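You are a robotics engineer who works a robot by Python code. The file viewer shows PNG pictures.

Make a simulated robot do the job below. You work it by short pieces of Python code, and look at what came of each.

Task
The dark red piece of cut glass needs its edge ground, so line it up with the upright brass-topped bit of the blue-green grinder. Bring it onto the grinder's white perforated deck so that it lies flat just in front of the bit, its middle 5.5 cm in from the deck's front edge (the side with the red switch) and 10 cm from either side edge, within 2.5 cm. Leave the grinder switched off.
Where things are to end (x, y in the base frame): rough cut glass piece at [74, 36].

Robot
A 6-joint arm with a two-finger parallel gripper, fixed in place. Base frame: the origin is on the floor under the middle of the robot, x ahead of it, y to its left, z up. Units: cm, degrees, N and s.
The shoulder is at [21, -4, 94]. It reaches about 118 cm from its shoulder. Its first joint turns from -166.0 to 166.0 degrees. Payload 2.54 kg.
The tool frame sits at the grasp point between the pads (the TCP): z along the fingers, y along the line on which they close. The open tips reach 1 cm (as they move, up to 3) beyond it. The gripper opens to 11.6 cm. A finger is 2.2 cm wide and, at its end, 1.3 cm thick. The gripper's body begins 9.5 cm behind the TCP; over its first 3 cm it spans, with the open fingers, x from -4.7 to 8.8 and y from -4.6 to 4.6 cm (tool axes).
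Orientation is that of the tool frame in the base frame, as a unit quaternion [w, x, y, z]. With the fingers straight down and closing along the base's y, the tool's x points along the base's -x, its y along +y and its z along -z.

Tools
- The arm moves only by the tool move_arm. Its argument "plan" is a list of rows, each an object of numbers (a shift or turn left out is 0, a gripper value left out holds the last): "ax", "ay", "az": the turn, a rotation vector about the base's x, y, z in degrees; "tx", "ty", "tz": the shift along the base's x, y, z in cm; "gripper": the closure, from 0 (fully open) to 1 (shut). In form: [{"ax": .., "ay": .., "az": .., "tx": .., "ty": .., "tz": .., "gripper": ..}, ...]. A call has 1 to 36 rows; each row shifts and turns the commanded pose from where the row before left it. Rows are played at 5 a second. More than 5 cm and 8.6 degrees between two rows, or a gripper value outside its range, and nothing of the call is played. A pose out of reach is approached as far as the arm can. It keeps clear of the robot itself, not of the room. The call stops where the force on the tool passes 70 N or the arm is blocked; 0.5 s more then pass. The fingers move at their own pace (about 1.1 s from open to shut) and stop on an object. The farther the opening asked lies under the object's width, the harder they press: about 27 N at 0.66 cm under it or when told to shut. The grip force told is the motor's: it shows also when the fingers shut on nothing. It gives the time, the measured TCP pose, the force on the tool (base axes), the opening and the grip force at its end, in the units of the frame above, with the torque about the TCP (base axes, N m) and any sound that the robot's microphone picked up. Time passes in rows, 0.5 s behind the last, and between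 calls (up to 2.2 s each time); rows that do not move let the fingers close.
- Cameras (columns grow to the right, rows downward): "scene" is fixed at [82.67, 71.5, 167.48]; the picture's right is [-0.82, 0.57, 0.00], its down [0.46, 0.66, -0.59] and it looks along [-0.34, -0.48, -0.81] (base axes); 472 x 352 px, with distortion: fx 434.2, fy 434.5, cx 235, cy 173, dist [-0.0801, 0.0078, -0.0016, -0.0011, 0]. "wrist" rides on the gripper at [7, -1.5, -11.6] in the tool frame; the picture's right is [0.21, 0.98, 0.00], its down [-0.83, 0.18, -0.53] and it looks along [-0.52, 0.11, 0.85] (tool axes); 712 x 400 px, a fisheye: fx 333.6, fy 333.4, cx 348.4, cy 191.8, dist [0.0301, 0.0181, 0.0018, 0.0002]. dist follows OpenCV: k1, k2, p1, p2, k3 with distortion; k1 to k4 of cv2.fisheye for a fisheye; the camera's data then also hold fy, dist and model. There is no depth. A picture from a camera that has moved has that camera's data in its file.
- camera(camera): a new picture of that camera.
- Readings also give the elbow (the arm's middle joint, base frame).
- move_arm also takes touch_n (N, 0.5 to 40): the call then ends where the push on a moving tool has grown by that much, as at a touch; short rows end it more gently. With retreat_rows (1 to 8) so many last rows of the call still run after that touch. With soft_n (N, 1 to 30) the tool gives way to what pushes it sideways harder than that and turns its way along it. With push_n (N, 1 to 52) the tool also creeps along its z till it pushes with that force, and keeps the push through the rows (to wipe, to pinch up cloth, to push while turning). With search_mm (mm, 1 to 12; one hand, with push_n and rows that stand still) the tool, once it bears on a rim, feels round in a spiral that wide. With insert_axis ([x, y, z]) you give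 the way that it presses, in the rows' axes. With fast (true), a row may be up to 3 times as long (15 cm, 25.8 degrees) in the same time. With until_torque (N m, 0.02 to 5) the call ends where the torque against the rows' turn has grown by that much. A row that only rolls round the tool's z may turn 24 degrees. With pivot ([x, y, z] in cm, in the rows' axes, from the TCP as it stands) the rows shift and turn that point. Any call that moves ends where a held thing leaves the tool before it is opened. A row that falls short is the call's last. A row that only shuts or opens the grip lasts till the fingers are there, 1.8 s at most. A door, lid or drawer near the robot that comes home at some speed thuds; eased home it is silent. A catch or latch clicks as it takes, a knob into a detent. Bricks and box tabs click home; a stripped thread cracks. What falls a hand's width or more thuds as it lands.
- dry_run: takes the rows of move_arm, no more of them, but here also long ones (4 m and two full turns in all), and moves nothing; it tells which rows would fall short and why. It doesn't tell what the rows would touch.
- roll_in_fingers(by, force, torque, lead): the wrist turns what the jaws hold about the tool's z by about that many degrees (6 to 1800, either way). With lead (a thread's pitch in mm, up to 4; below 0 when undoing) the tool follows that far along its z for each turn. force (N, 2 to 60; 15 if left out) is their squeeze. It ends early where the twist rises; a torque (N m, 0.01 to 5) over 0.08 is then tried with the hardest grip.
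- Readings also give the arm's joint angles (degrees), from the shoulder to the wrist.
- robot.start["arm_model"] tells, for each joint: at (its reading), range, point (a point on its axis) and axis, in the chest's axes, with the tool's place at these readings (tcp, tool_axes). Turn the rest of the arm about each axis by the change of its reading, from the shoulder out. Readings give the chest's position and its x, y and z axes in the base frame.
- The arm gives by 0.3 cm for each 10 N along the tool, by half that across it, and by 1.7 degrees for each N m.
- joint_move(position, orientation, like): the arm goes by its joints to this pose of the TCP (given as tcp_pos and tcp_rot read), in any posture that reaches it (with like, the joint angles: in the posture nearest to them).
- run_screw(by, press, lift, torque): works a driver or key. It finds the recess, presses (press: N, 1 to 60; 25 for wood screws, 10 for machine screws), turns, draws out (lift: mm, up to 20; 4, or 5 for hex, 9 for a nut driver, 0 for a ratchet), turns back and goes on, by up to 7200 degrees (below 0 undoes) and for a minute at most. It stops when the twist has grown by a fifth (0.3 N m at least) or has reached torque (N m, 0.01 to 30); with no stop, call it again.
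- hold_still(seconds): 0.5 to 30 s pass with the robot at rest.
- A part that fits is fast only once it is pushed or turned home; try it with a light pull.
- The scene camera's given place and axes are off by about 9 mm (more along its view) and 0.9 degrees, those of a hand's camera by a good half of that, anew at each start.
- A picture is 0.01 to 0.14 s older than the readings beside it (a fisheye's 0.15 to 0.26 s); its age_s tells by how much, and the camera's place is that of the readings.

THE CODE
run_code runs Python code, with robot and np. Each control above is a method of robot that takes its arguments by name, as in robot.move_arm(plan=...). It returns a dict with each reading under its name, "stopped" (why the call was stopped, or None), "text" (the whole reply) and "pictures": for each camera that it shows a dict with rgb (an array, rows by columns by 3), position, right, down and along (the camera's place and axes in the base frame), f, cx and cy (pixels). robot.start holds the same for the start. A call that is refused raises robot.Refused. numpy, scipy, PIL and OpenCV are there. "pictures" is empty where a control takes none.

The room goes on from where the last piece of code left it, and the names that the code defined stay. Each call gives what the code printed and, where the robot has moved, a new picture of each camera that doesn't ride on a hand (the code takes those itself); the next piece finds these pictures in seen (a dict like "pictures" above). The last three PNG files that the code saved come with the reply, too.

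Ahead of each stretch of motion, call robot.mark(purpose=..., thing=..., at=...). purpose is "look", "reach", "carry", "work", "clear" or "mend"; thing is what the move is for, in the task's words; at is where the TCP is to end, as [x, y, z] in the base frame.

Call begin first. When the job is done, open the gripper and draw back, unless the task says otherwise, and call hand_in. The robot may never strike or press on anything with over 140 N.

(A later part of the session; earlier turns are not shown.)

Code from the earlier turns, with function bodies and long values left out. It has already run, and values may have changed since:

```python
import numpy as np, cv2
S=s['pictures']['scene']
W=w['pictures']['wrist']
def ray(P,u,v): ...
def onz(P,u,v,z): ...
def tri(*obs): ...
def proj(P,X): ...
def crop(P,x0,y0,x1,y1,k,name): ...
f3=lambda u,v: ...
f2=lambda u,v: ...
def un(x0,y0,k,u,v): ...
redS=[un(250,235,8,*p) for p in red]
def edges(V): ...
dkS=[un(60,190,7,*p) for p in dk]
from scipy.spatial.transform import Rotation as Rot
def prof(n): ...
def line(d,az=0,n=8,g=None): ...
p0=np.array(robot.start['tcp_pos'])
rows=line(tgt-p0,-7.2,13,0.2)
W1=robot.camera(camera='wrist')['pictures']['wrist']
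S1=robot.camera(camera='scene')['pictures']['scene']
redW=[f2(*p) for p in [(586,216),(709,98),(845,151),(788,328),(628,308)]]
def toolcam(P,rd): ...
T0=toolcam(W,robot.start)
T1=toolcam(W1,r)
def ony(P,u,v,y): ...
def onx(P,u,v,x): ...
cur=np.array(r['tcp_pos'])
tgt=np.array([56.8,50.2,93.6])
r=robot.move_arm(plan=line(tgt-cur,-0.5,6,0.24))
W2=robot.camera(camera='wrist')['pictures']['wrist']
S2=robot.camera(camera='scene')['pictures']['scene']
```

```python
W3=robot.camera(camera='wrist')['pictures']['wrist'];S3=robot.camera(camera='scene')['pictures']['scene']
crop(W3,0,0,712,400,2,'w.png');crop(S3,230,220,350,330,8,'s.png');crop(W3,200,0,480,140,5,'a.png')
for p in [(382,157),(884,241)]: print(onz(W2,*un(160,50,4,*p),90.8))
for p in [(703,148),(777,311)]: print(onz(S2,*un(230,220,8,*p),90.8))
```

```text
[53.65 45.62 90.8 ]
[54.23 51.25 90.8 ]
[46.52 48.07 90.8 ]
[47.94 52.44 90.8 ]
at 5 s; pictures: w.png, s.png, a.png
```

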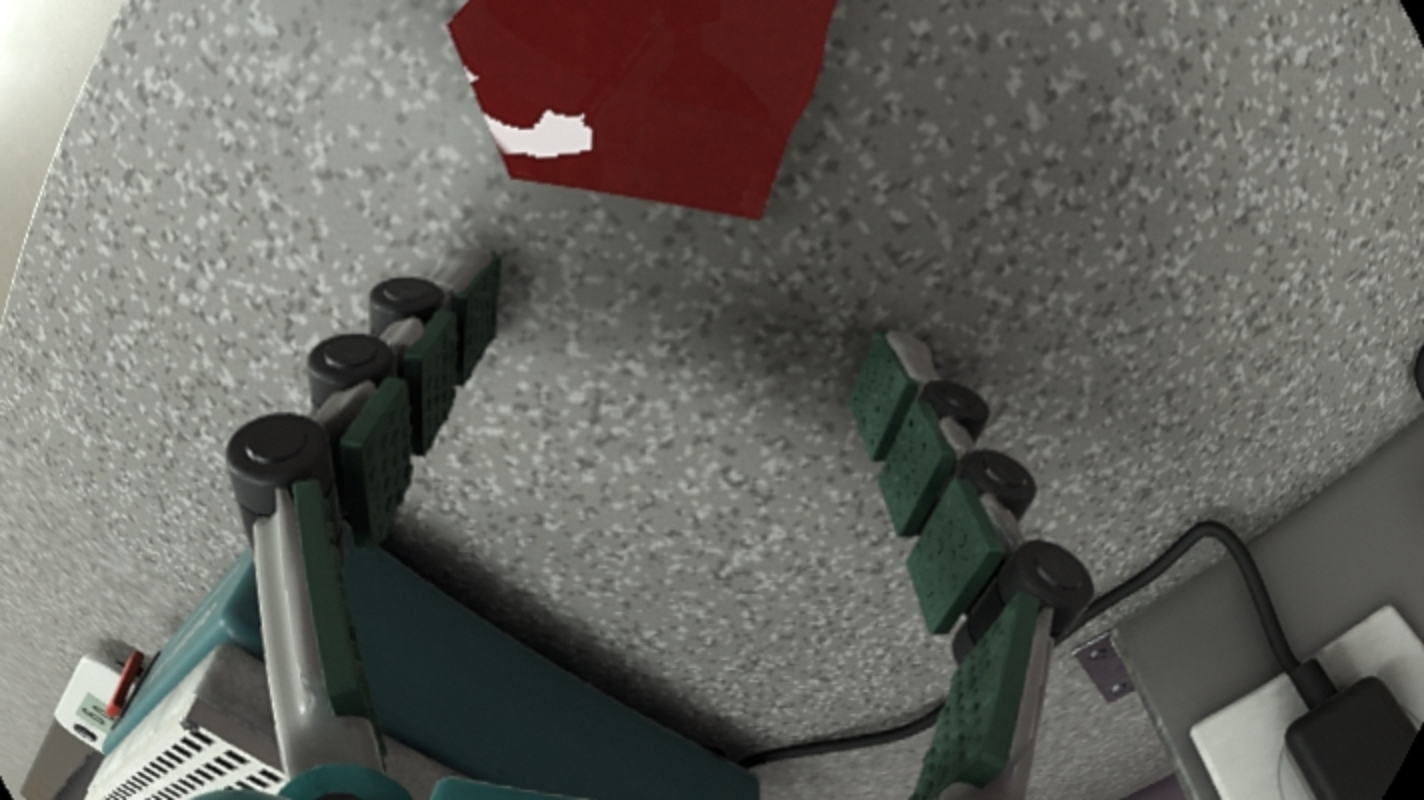

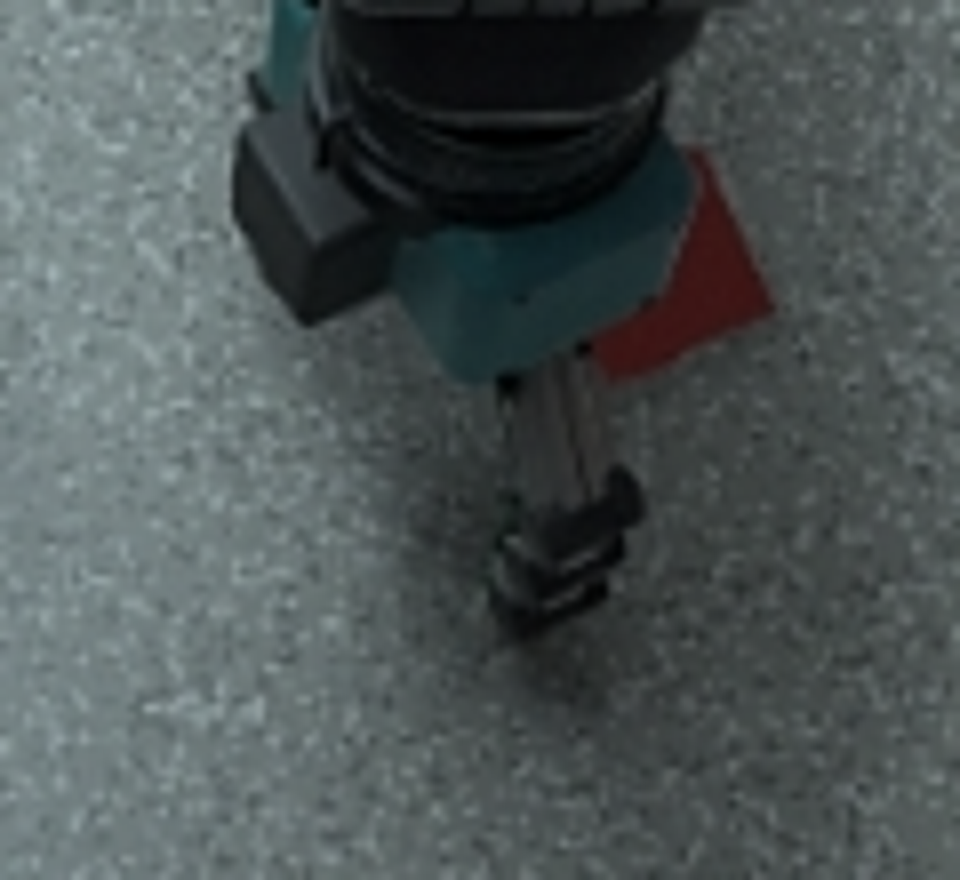

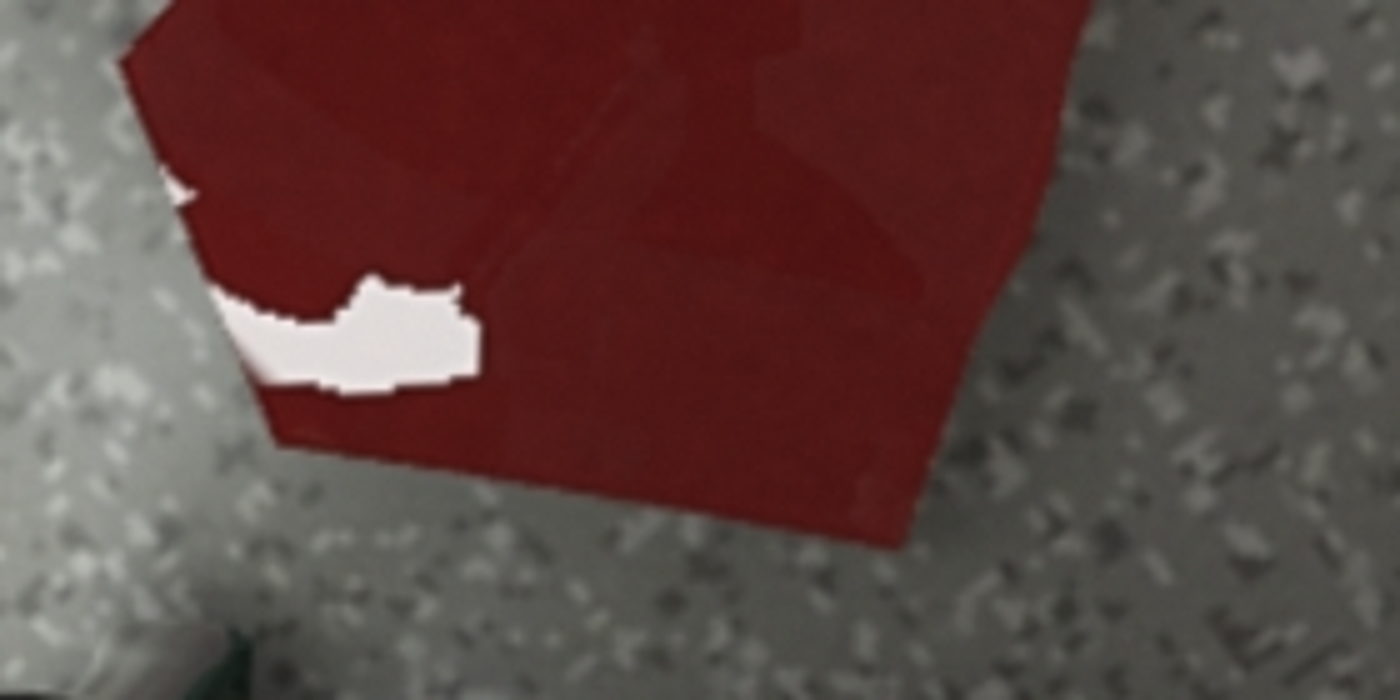

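```python
Vold=np.array([onz(W1,*p,90.8) for p in redW])[:,:2]
Vn=np.array([onz(W3,*un(200,0,5,119,62),90.8),onz(S3,*un(230,220,8,703,148),90.8),onz(S3,*un(230,220,8,777,311),90.8),onz(W3,*un(200,0,5,904,551),90.8),onz(W3,*un(200,0,5,277,446),90.8)])[:,:2]
def fit(A,B):
    a=A-A.mean(0);b=B-B.mean(0)
    th=np.arctan2((a[:,0]*b[:,1]-a[:,1]*b[:,0]).sum(),(a*b).sum());R=np.array([[np.cos(th),-np.sin(th)],[np.sin(th),np.cos(th)]])
    return np.degrees(th),(lambda X:(np.array(X)-A.mean(0))@R.T+B.mean(0))
def cen(V):
    x,y=V[:,0],V[:,1];x1,y1=np.roll(x,-1),np.roll(y,-1);c=x*y1-x1*y
    return np.array([((x+x1)*c).sum(),((y+y1)*c).sum()])/(3*c.sum())
th,F=fit(Vold,Vn);print(th,Vn,F(Vold)-Vn,cen(Vold),cen(Vn),F([56.8,50.2]));edges(Vn)
print('bump',onz(W3,*un(200,0,5,1033,238),90.8))
T3=toolcam(W3,r);print(T3['position'],onx(T3,*un(160,50,4,362,310),1.1),onx(T3,*un(160,50,4,1114,463),1.1))
```

```text
-3.5581119057660366 [[50.27 44.23]
 [46.52 48.07]
 [47.94 52.44]
 [54.23 51.24]
 [53.65 45.61]] [[ 0.08  0.03]
 [-0.07  0.04]
 [-0.06  0.01]
 [ 0.03 -0.06]
 [ 0.02 -0.03]] [56.39 50.45] [50.57 48.58] [50.96 48.31]
0 len 5.36 normal 44.3 h [ 0.   -0.    4.07  7.73  3.39] along [ 0.    5.36  7.5   2.26 -1.37]
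1 len 4.59 normal -18.0 h [4.75 0.   0.   6.35 7.54] along [-2.49  0.    4.59  5.41 -0.13]
2 len 6.4 normal -100.8 h [ 7.63  4.56  0.   -0.    5.64] along [ 3.81 -0.58  0.    6.4   6.88]
3 len 5.66 normal 174.1 h [3.22 7.34 6.37 0.   0.  ] along [ 7.39  3.95 -0.54  0.    5.66]
4 len 3.65 normal 112.3 h [0.   4.97 8.48 4.99 0.  ] along [ 3.65  5.66  2.69 -2.67  0.  ]
bump [51.32 51.99 90.8 ]
[  7.12  -1.63 -11.55] [ 1.1  -4.75  1.99] [1.1  4.   1.96]
at 5 s; pictures: none, as the robot has not moved
```

```python
robot.mark(purpose='mend',thing='dark red piece of cut glass',at=[50.95,48.3,93.5])
rows=line([-5.9,-1.85,-0.1],-3.4,6,0.24)
for row,dz in zip(rows,[.3,.3,.1,-.1,-.3,-.3]): row['tz']+=dz
r=robot.move_arm(plan=rows);print(r['text'])
W4=robot.camera(camera='wrist')['pictures']['wrist']
crop(W4,160,50,520,270,4,'a.png');print(W4['position'])
```

```text
time_s: 7.1
tcp_pos: [50.86, 48.31, 93.41]
tcp_rot: [0.003, 0.096, 0.995, 0.001]
contact_force: [-1.0, 0.0, 1.0]
moment: [0.01, 0.0, -0.02]
gripper_width: 8.8
gripper_force: 0.1
joint angles: [-60.3, 19.4, 0.0, 117.0, -0.2, 89.7, 71.4]
elbow: [28.37, 8.8, 135.87]
joints allow a turn about the tool's z of: [100.0, -240.0]
chest position: [20.99, 0.05, 94.01]
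chest axes: [[1.0, 0.0, -0.0006], [0.0, 1.0, -0.0011], [0.0006, 0.0011, 1.0]]
[ 43.65  48.1  104.84]
at 7 s; pictures: scene, a.png
```

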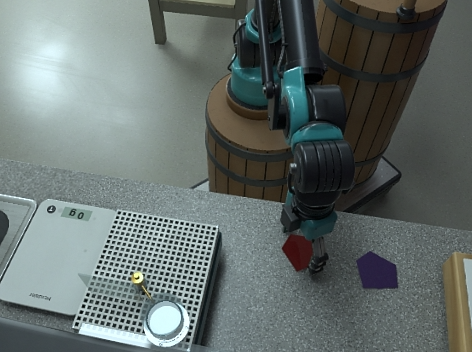

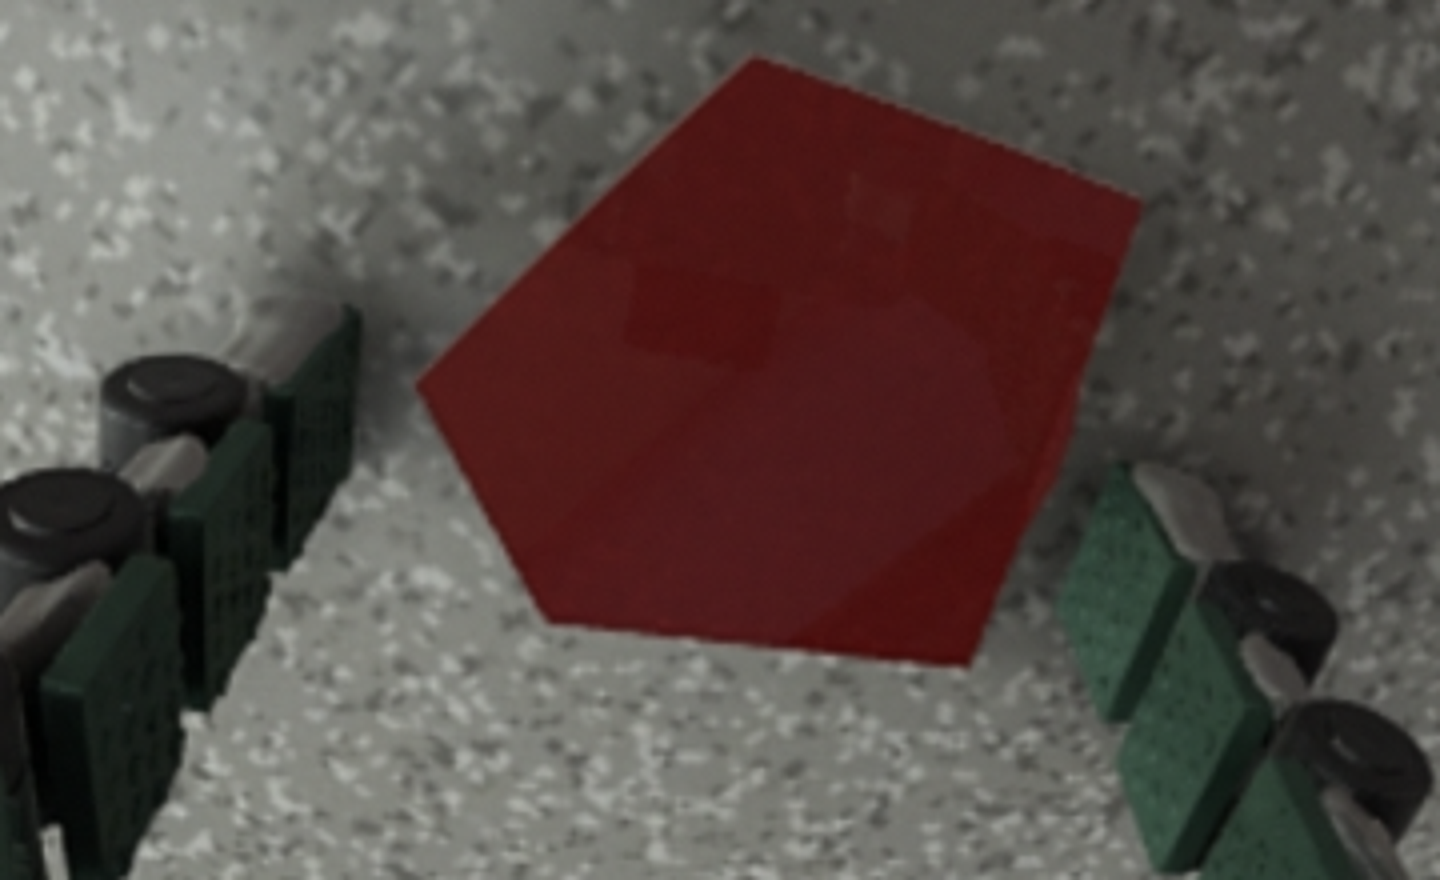

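```python
TN=dict(T0);TN['position']=np.array([7,-1.5,-11.6])
for k in('right','down','along'): TN[k]=np.mean([T[k] for T in (T0,T1,T3,toolcam(W4,r))],0)
px4=[un(160,50,4,*p) for p in [(416,385),(753,55),(1143,203),(971,668),(550,622)]]
V4=np.array([onz(W4,*p,90.8) for p in px4]);print(V4);edges(V4)
zt=W4['position'][2]-90.8-11.6
Vt=np.array([onz(TN,*p,zt) for p in px4]);print(Vt,cen(Vt[:,:2]),'bump',onz(TN,*un(160,50,4,1058,480),zt))
for p in [(362,310),(350,478),(1114,463),(1058,607)]: print(onz(TN,*un(160,50,4,*p),1.65))
```

```text
[[50.19 44.26 90.8 ]
 [46.32 48.14 90.8 ]
 [47.75 52.5  90.8 ]
 [54.17 51.21 90.8 ]
 [53.55 45.67 90.8 ]]
0 len 5.48 normal 44.9 h [ 0.   -0.    4.09  7.72  3.37] along [ 0.    5.48  7.55  2.1  -1.37]
1 len 4.59 normal -18.2 h [4.89 0.   0.   6.5  7.64] along [-2.48  0.    4.59  5.37 -0.09]
2 len 6.55 normal -101.4 h [ 7.59  4.55  0.   -0.    5.55] along [ 4.02 -0.55  0.    6.55  7.03]
3 len 5.57 normal 173.6 h [ 3.18  7.46  6.52  0.   -0.  ] along [ 7.35  3.92 -0.57  0.    5.57]
4 len 3.64 normal 112.8 h [0.   5.08 8.54 4.86 0.  ] along [ 3.64  5.71  2.7  -2.72  0.  ]
[[-0.05 -4.03  2.44]
 [ 4.48 -0.98  2.44]
 [ 3.92  3.56  2.44]
 [-2.59  3.52  2.44]
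 [-3.05 -2.    2.44]] [0.56 0.28] bump [0.35 3.72 2.44]
[ 1.13 -4.58  1.65]
[-0.99 -4.56  1.65]
[1.09 4.   1.65]
[-0.94  4.01  1.65]
at 7 s; pictures: none, as the robot has not moved
```

```python
robot.mark(purpose='reach',thing='dark red piece of cut glass',at=[50.7,48.4,92.2])
rows=[dict(tx=-.08,ty=.06,tz=-.3),dict(tx=-.07,ty=.06,tz=-.25)]+[dict(tz=-.12)]*12
r=robot.move_arm(plan=rows,touch_n=3);print(r['text'])
W5=robot.camera(camera='wrist')['pictures']['wrist']
crop(W5,160,50,520,270,4,'a.png');print(W5['position'])
```

```text
time_s: 8.2
tcp_pos: [50.84, 48.38, 93.19]
tcp_rot: [0.002, 0.096, 0.995, 0.0]
contact_force: [1.6, 0.4, 0.3]
moment: [-0.03, 0.01, 0.01]
gripper_width: 8.8
gripper_force: 0.3
joint angles: [-60.4, 19.7, 0.0, 117.2, -0.2, 89.8, 71.3]
elbow: [28.3, 8.93, 135.75]
joints allow a turn about the tool's z of: [100.0, -240.0]
chest position: [20.99, 0.05, 94.01]
chest axes: [[1.0, 0.0, -0.0007], [0.0, 1.0, -0.0011], [0.0007, 0.0011, 1.0]]
stopped in row 3: the force on the tool changed by as much as was asked; the commanded pose now lies on the row's line, as far along as the tool got
[ 43.74  48.11 104.61]
at 8 s; pictures: scene, a.png
```

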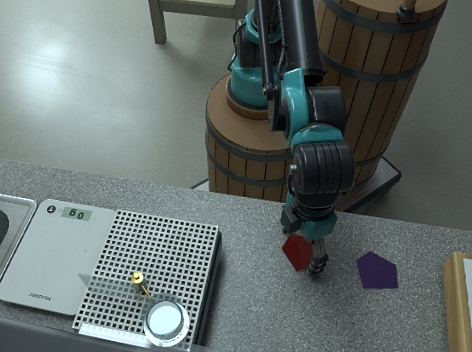

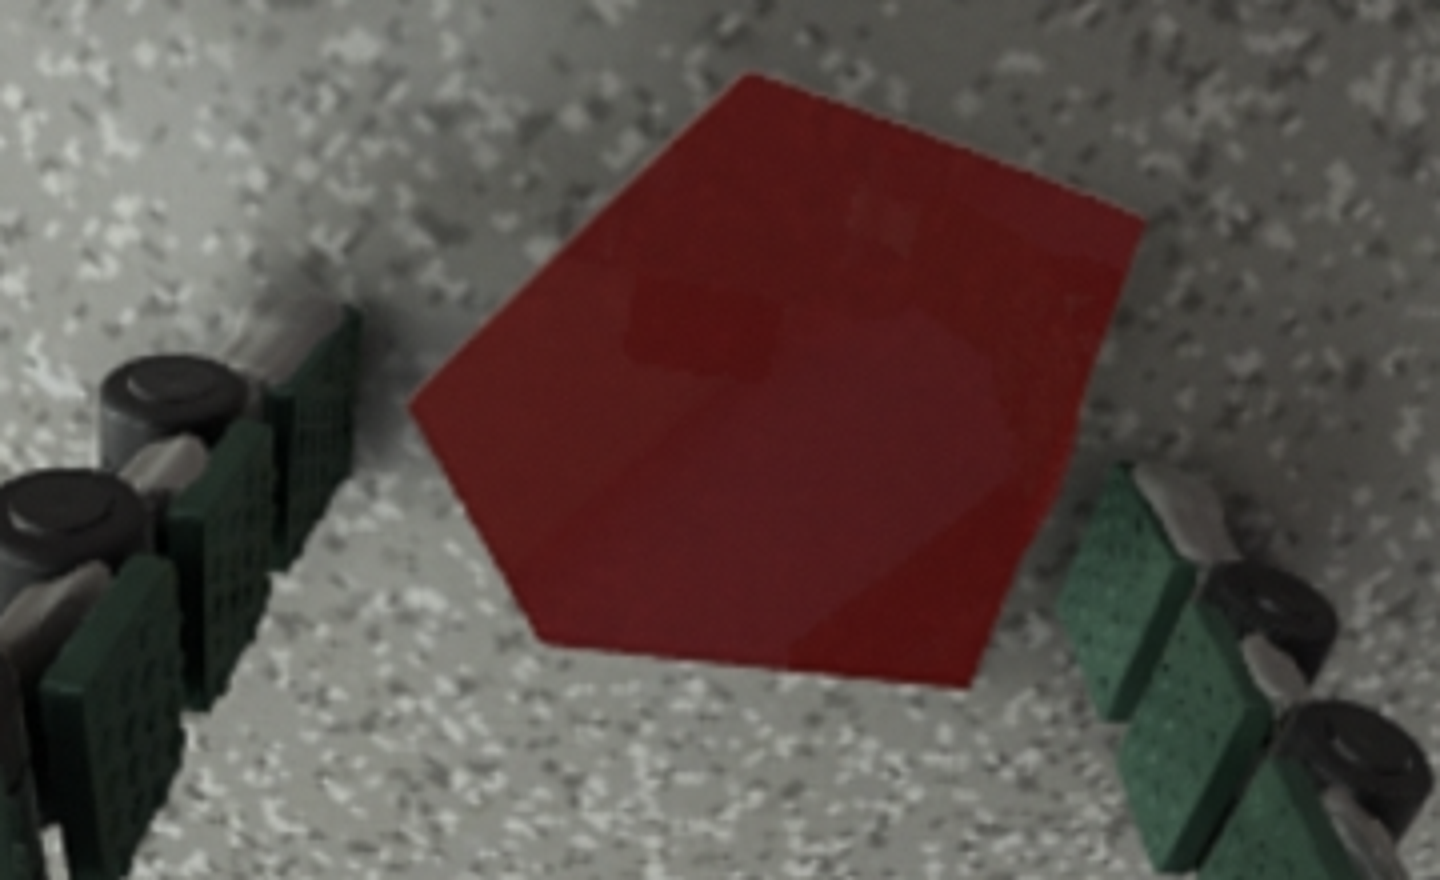

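```python
def ortho(P,z,c,half=9,res=0.03):
    n=int(2*half/res);g=(np.arange(n)-n/2)*res
    X,Y=np.meshgrid(c[0]+g,c[1]+g);uv=proj(P,np.stack([X.ravel(),Y.ravel(),np.full(X.size,z)],1)).astype(np.float32).reshape(n,n,2)
    im=cv2.remap(P['rgb'],uv[...,0],uv[...,1],cv2.INTER_CUBIC);return im,uv
sift=cv2.SIFT_create(contrastThreshold=0.01)
def match(A,B,c=(53,50)):
    (a,ua),(b,ub)=ortho(A,90.5,c),ortho(B,90.5,c)
    ka,da=sift.detectAndCompute(cv2.cvtColor(a,cv2.COLOR_RGB2GRAY),None);kb,db=sift.detectAndCompute(cv2.cvtColor(b,cv2.COLOR_RGB2GRAY),None)
    out=[]
    for m,n in cv2.BFMatcher().knnMatch(da,db,k=2):
        pa,pb=np.array(ka[m.queryIdx].pt),np.array(kb[m.trainIdx].pt)
        if m.distance<.7*n.distance and np.linalg.norm(pa-pb)<25:
            x,e=tri((A,*ua[int(round(pa[1])),int(round(pa[0]))]),(B,*ub[int(round(pb[1])),int(round(pb[0]))]));out.append([*x,e[0]])
    out=np.array(out);return len(out),np.percentile(out[:,2],[25,50,75]),np.median(out[:,3])
for n,A,B in(('1-3',W1,W3),('1-4',W1,W4),('3-4',W3,W4),('3-5',W3,W5),('1-5',W1,W5)): print(n,match(A,B))
print(W2['position'],W3['position'])
crop(W5,200,105,290,195,10,'a.png');crop(W5,395,140,485,230,10,'b.png')
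h=robot.hold_still(seconds=0.5);print(h['text'])
```

```text
1-3 (413, array([90.25, 90.4 , 90.57]), np.float64(0.05))
1-4 (367, array([90.21, 90.23, 90.26]), np.float64(0.02))
3-4 (370, array([90.27, 90.33, 90.43]), np.float64(0.02))
3-5 (377, array([90.54, 90.62, 90.71]), np.float64(0.03))
1-5 (339, array([90.44, 90.47, 90.5 ]), np.float64(0.01))
[ 49.69  49.39 105.06] [ 49.69  49.39 105.06]
time_s: 8.8
tcp_pos: [50.87, 48.37, 93.24]
tcp_rot: [0.002, 0.096, 0.995, 0.0]
contact_force: [0.8, 0.7, 2.2]
mean force: [0.78, 0.12, 1.49]
moment: [-0.05, 0.02, 0.03]
gripper_width: 8.8
gripper_force: 0.5
joint angles: [-60.5, 19.6, 0.0, 117.2, -0.2, 89.8, 71.4]
elbow: [28.3, 8.93, 135.75]
chest position: [20.99, 0.04, 94.01]
chest axes: [[1.0, 0.0, -0.0007], [0.0, 1.0, -0.0011], [0.0007, 0.0011, 1.0]]
at 9 s; pictures: scene, a.png, b.png
```

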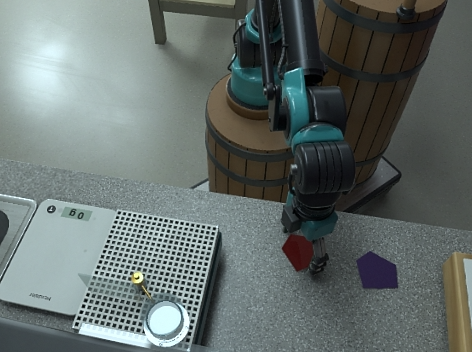

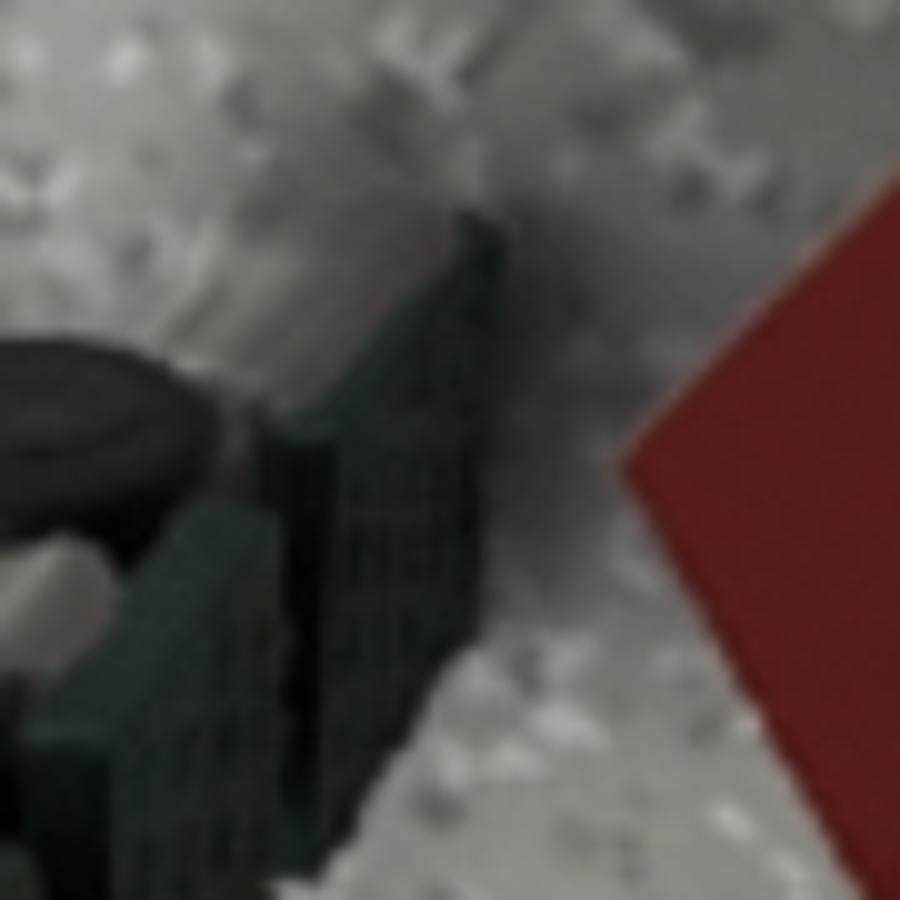

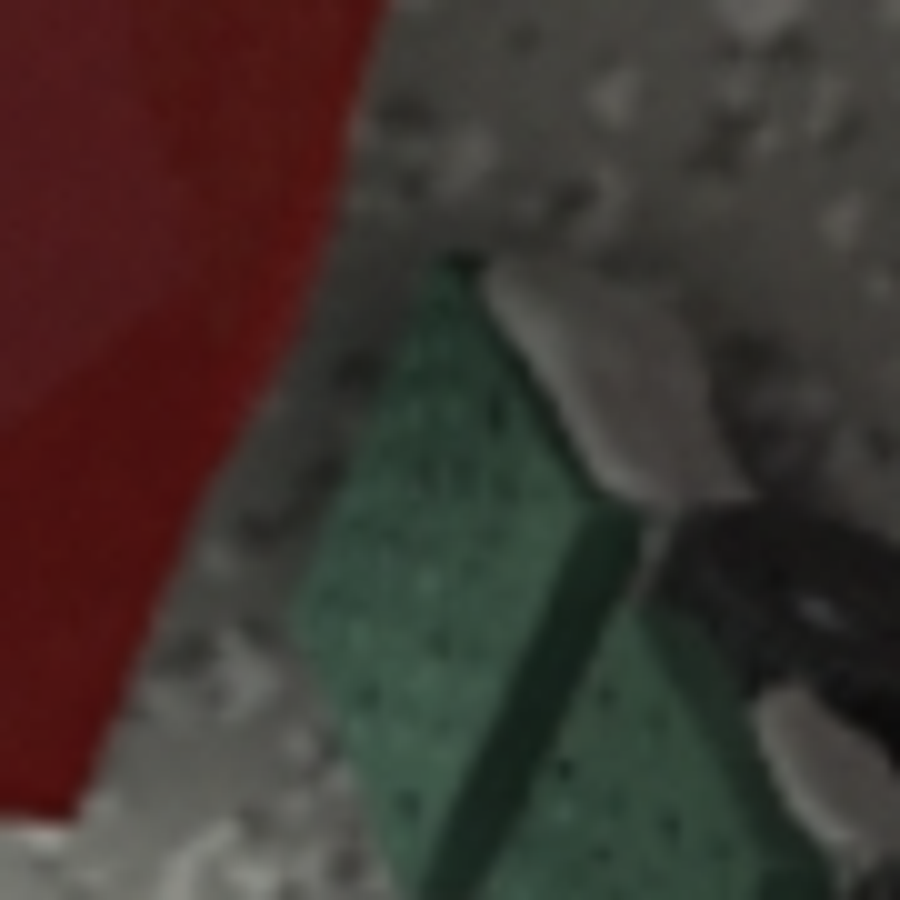

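```python
robot.mark(purpose='reach',thing='dark red piece of cut glass',at=[50.85,48.4,93.45])
G=lambda w:float(1-w/11.6)
rows=[dict(gripper=G(w)) for w in (8.45,8.1,7.75,7.4,7.0,7.0,7.0,7.0)]
r=robot.move_arm(plan=rows,push_n=3);print(r['text'])
W6=robot.camera(camera='wrist')['pictures']['wrist']
crop(W6,160,50,520,270,4,'a.png');print(W6['position'])
```

```text
time_s: 11.3
tcp_pos: [50.73, 48.36, 93.62]
tcp_rot: [0.0, 0.096, 0.995, 0.0]
contact_force: [-0.3, -1.3, 1.7]
mean force: [-0.02, 0.06, 5.05]
moment: [0.07, -0.01, 0.03]
gripper_width: 7.47
gripper_force: 16.1
joint angles: [-60.4, 19.5, 0.0, 116.7, 0.0, 90.0, 71.4]
elbow: [28.17, 8.87, 135.89]
joints allow a turn about the tool's z of: [100.0, -240.0]
chest position: [20.99, 0.04, 94.01]
chest axes: [[1.0, 0.0, -0.0006], [0.0, 1.0, -0.001], [0.0006, 0.001, 1.0]]
[ 43.56  48.14 105.01]
at 11 s; pictures: scene, a.png
```

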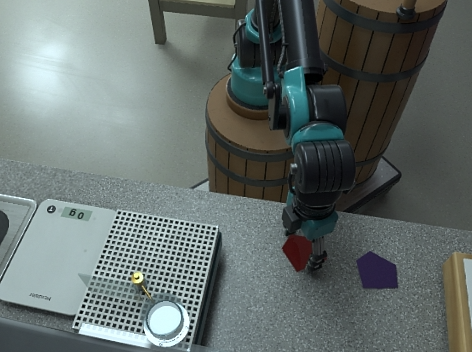

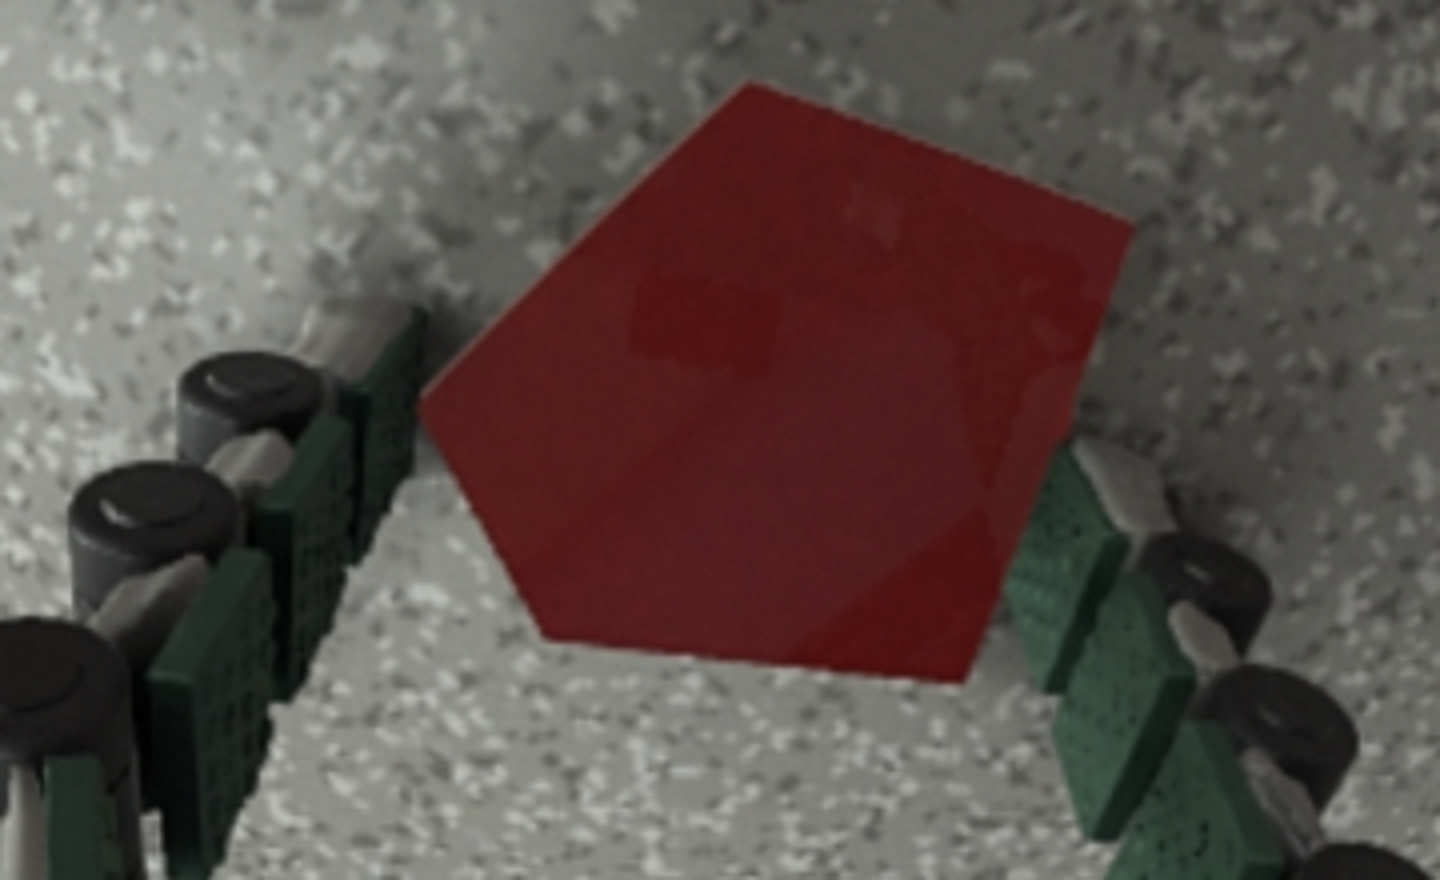

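```python
b=onz(S,*un(60,190,7,215,722),99.2);print('guard foot',b,[onz(S,*un(60,190,7,127,582),z) for z in(105,107,109)])
print('cup',tri((S,*un(60,190,7,735,895)),(W,*un(270,240,6,935,835))))
robot.mark(purpose='carry',thing='dark red piece of cut glass',at=[74.4,35.4,102.4])
r=robot.move_arm(plan=[dict(tz=z) for z in(.3,.7,1.0,.8,.3)]);print(r['text'])
W7=robot.camera(camera='wrist')['pictures']['wrist']
crop(W7,160,50,520,270,4,'a.png')
```

```text
guard foot [87.68 37.12 99.2 ] [array([ 87.55,  35.97, 105.  ]), array([ 87.39,  37.11, 107.  ]), array([ 87.23,  38.24, 109.  ])]
cup (array([ 79.89,  49.07, 104.04]), [0.19, 0.19])
time_s: 12.6
tcp_pos: [50.93, 48.36, 96.65]
tcp_rot: [0.0, 0.096, 0.995, -0.001]
contact_force: [0.2, -0.5, 0.4]
moment: [0.04, -0.02, 0.0]
gripper_width: 7.47
gripper_force: 16.0
joint angles: [-60.3, 18.0, 0.0, 112.5, 0.0, 90.0, 71.3]
elbow: [27.67, 7.93, 136.34]
joints allow a turn about the tool's z of: [100.0, -240.0]
chest position: [20.99, 0.04, 94.01]
chest axes: [[1.0, 0.0, -0.0007], [0.0, 1.0, -0.0011], [0.0007, 0.0011, 1.0]]
at 13 s; pictures: scene, a.png
```

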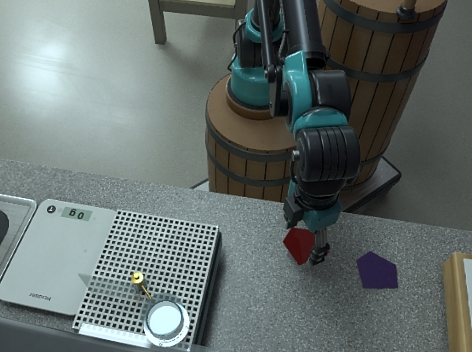

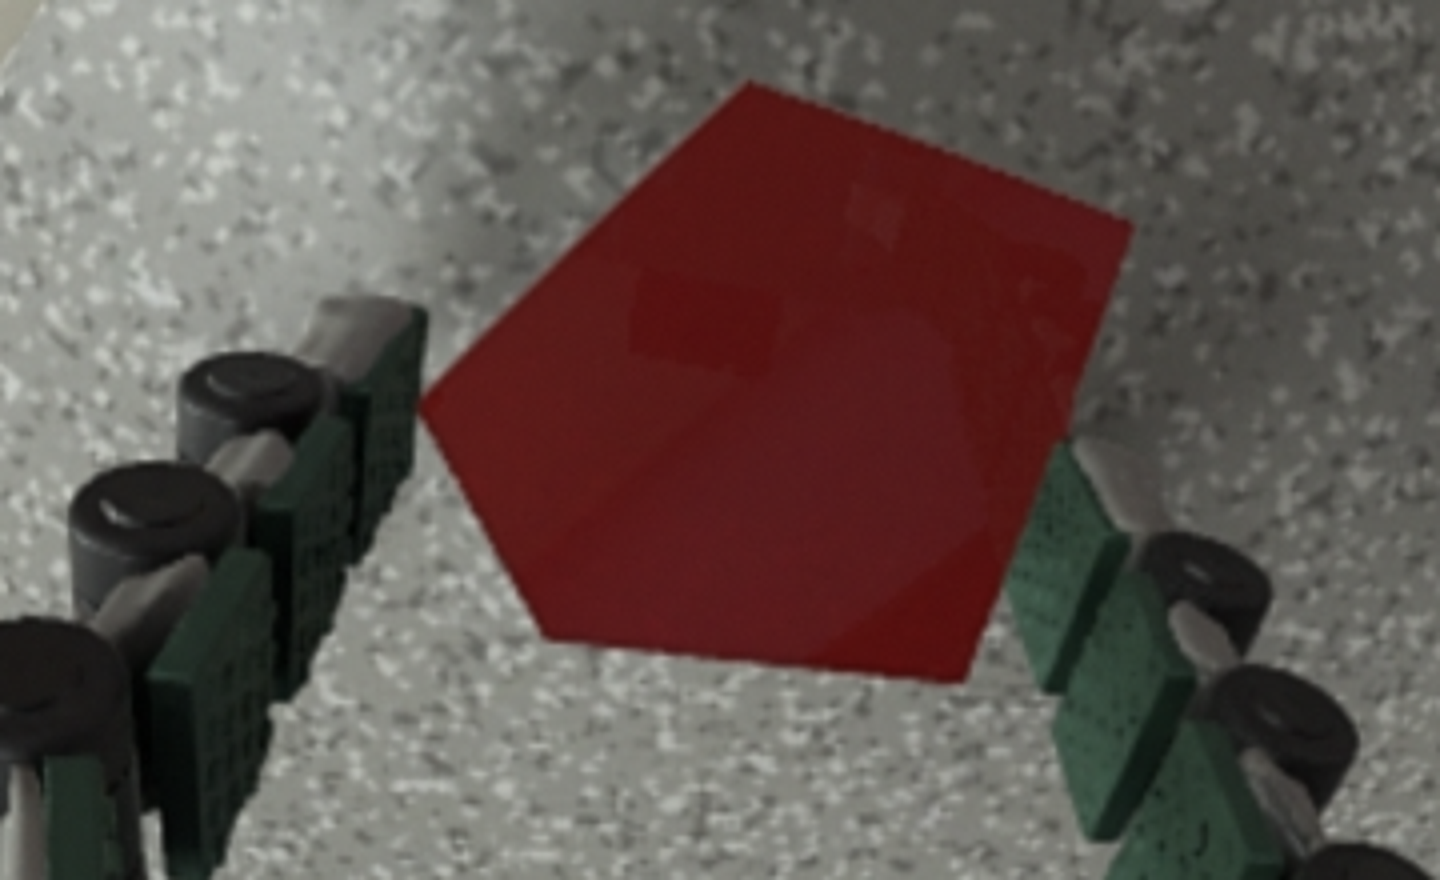

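```python
def bez(P,n):
    P=np.array(P,float);t=np.linspace(0,1,400)[:,None]
    C=(1-t)**3*P[0]+3*(1-t)**2*t*P[1]+3*(1-t)*t*t*P[2]+t**3*P[3]
    L=np.r_[0,np.cumsum(np.linalg.norm(np.diff(C,axis=0),axis=1))]
    return np.stack([np.interp(prof(n)*L[-1],L,C[:,k]) for k in range(3)],1)
pts=bez([[50.85,48.36,96.65],[51,48.3,110.5],[72,36.5,109.5],[74.4,35.4,104.0]],16)
lat=(-(pts[:,0]-63.4)+(pts[:,1]-38.6))/2**.5
print(np.c_[pts,lat])
assert all(p[2]>103.9 for p,l in zip(pts,lat) if l<8)
rows=[dict(tx=float(d[0]),ty=float(d[1]),tz=float(d[2])) for d in np.diff(pts,axis=0)]
print(robot.dry_run(plan=rows)['text'])
robot.mark(purpose='carry',thing='dark red piece of cut glass',at=[74.4,35.4,102.4])
r=robot.move_arm(plan=rows);print(r['text'])
W8=robot.camera(camera='wrist')['pictures']['wrist'];S8=robot.camera(camera='scene')['pictures']['scene']
crop(W8,0,0,712,400,2,'w.png');crop(S8,60,170,260,352,6,'s.png')
```

```text
[[ 50.85  48.36  96.65  15.78]
 [ 50.86  48.36  97.03  15.77]
 [ 50.95  48.31  98.1   15.67]
 [ 51.27  48.13  99.72  15.31]
 [ 52.06  47.69 101.67  14.45]
 [ 53.46  46.91 103.65  12.9 ]
 [ 55.47  45.79 105.33  10.69]
 [ 57.89  44.44 106.58   8.02]
 [ 60.55  42.95 107.36   5.09]
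 [ 63.28  41.44 107.74   2.09]
 [ 65.95  39.96 107.74  -0.84]
 [ 68.43  38.59 107.43  -3.56]
 [ 70.61  37.4  106.84  -5.94]
 [ 72.37  36.45 106.04  -7.86]
 [ 73.6   35.8  105.13  -9.19]
 [ 74.23  35.48 104.33  -9.86]
 [ 74.4   35.4  104.   -10.04]]
every row is in reach
time_s: 16.2
tcp_pos: [74.45, 35.38, 103.97]
tcp_rot: [0.0, 0.096, 0.995, -0.001]
contact_force: [0.0, 0.3, -0.1]
moment: [0.0, 0.0, 0.04]
gripper_width: 7.47
gripper_force: 15.9
joint angles: [-36.4, 22.8, 0.0, 99.4, 0.0, 90.0, 47.4]
elbow: [35.19, 6.44, 134.98]
joints allow a turn about the tool's z of: [120.0, -220.0]
chest position: [21.01, 0.02, 94.0]
chest axes: [[1.0, 0.0, -0.0009], [0.0, 1.0, -0.0008], [0.0009, 0.0008, 1.0]]
at 16 s; pictures: scene, w.png, s.png
```

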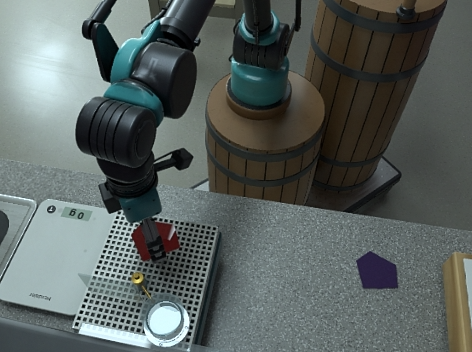

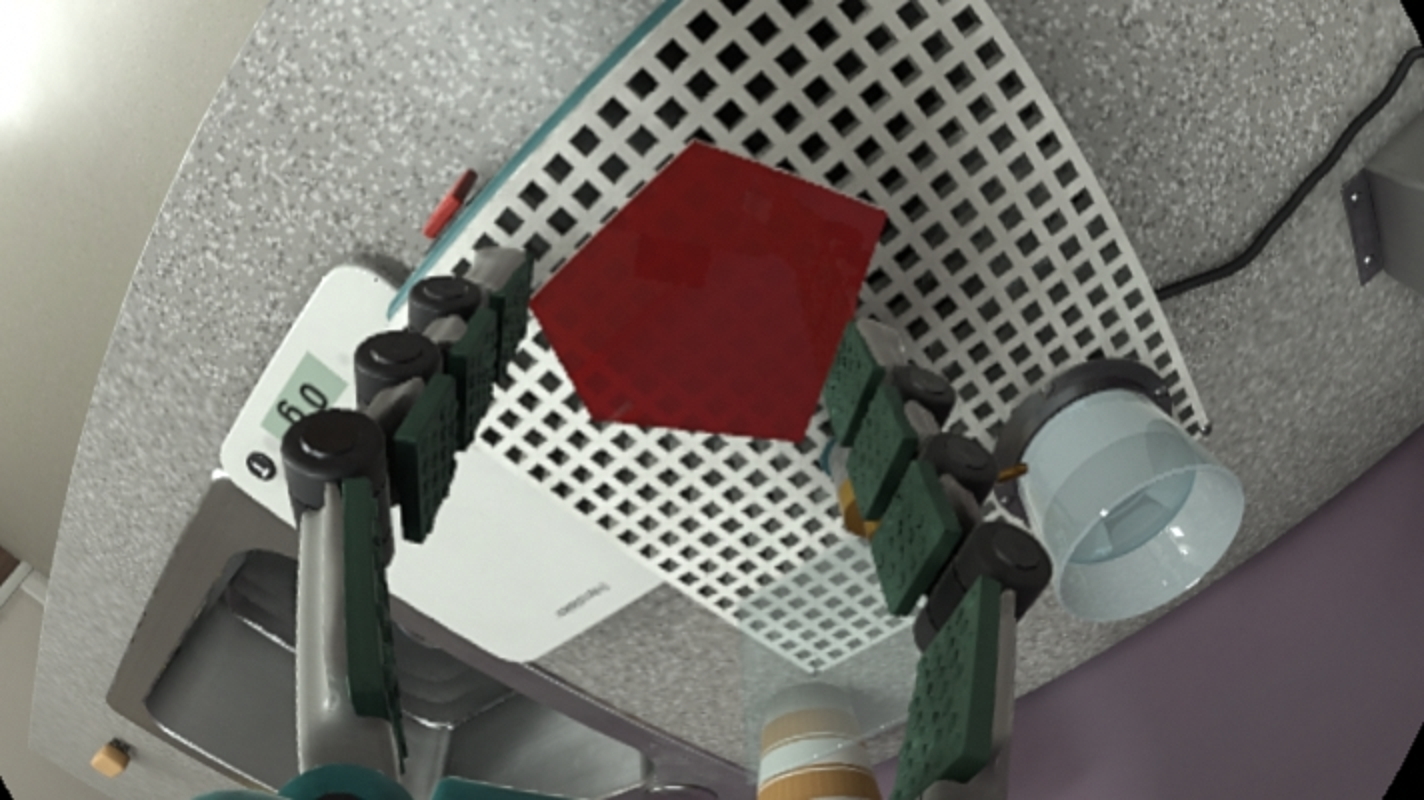

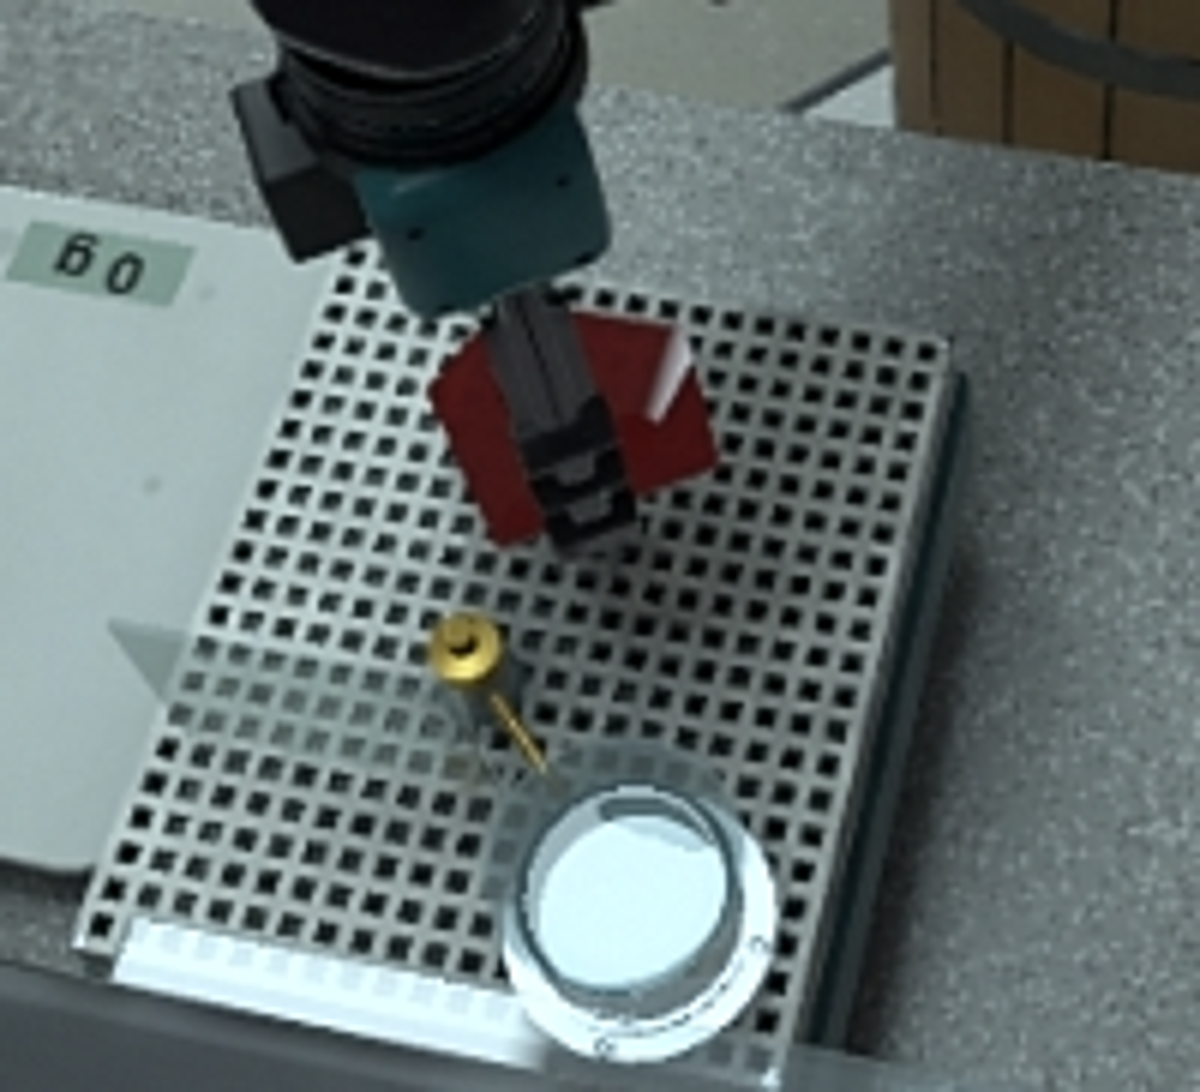

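```python
print(tri((S,*dkS[2]),(W8,*f2(1210,430))),tri((S,*dkS[3]),(W8,*f2(815,673))))
pxh=[un(160,50,4,*p) for p in [(419,403),(750,81),(1135,226),(965,685),(545,638)]]
zg=W8['position'][2]-(W6['position'][2]-90.8)
Vh=np.array([onz(W8,*p,zg) for p in pxh]);c=cen(Vh[:,:2]);print(zg,c)
n=np.array([1,1])/2**.5;l=np.array([-1,1])/2**.5
for zd in(98.8,99.2):
    print(zd,'front',[round((c-onz(W8,*f2(*p),zd)[:2])@n,2) for p in[(682,3),(560,122),(430,272)]],
     'left',[round((onz(W8,*f2(*p),zd)[:2]-c)@l,2) for p in[(985,3),(1157,292),(1208,425)]],
     'right',[round((onz(W8,*f2(*p),zd)[:2]-c)@l,2) for p in[(475,442),(660,580),(815,673)]])
```

```text
(array([78.97, 54.19, 99.32]), [0.14, 0.14]) (array([92.51, 40.84, 99.1 ]), [0.12, 0.12])
101.27 [74.12 35.6 ]
98.8 front [np.float64(5.57), np.float64(5.62), np.float64(5.57)] left [np.float64(10.05), np.float64(10.19), np.float64(10.02)] right [np.float64(-9.45), np.float64(-9.69), np.float64(-9.41)]
99.2 front [np.float64(5.57), np.float64(5.61), np.float64(5.57)] left [np.float64(9.92), np.float64(10.05), np.float64(9.89)] right [np.float64(-9.12), np.float64(-9.35), np.float64(-9.07)]
at 16 s; pictures: none, as the robot has not moved
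```

```python
robot.mark(purpose='carry',thing='dark red piece of cut glass',at=[74.2,35.6,102.3])
rows=[dict(tx=-.1,ty=.1,tz=-.35),dict(tx=-.1,ty=.1,tz=-.35),dict(tz=-.25)]+[dict(tz=-.12)]*16
r=robot.move_arm(plan=rows,touch_n=3);print(r['text'])
W9=robot.camera(camera='wrist')['pictures']['wrist']
crop(W9,160,50,520,270,4,'a.png')
```

```text
time_s: 19.2
tcp_pos: [74.17, 35.68, 102.18]
tcp_rot: [0.0, 0.096, 0.995, -0.001]
contact_force: [0.3, 0.2, 0.0]
moment: [0.0, -0.01, 0.02]
gripper_width: 7.47
gripper_force: 16.1
joint angles: [-36.7, 23.3, 0.0, 101.8, 0.0, 90.0, 47.7]
elbow: [35.18, 6.35, 135.13]
joints allow a turn about the tool's z of: [120.0, -220.0]
chest position: [21.01, 0.02, 94.0]
chest axes: [[1.0, 0.0, -0.0009], [0.0, 1.0, -0.0008], [0.0009, 0.0008, 1.0]]
stopped in row 12: the force on the tool changed by as much as was asked; the commanded pose now lies on the row's line, as far along as the tool got
at 19 s; pictures: scene, a.png
```

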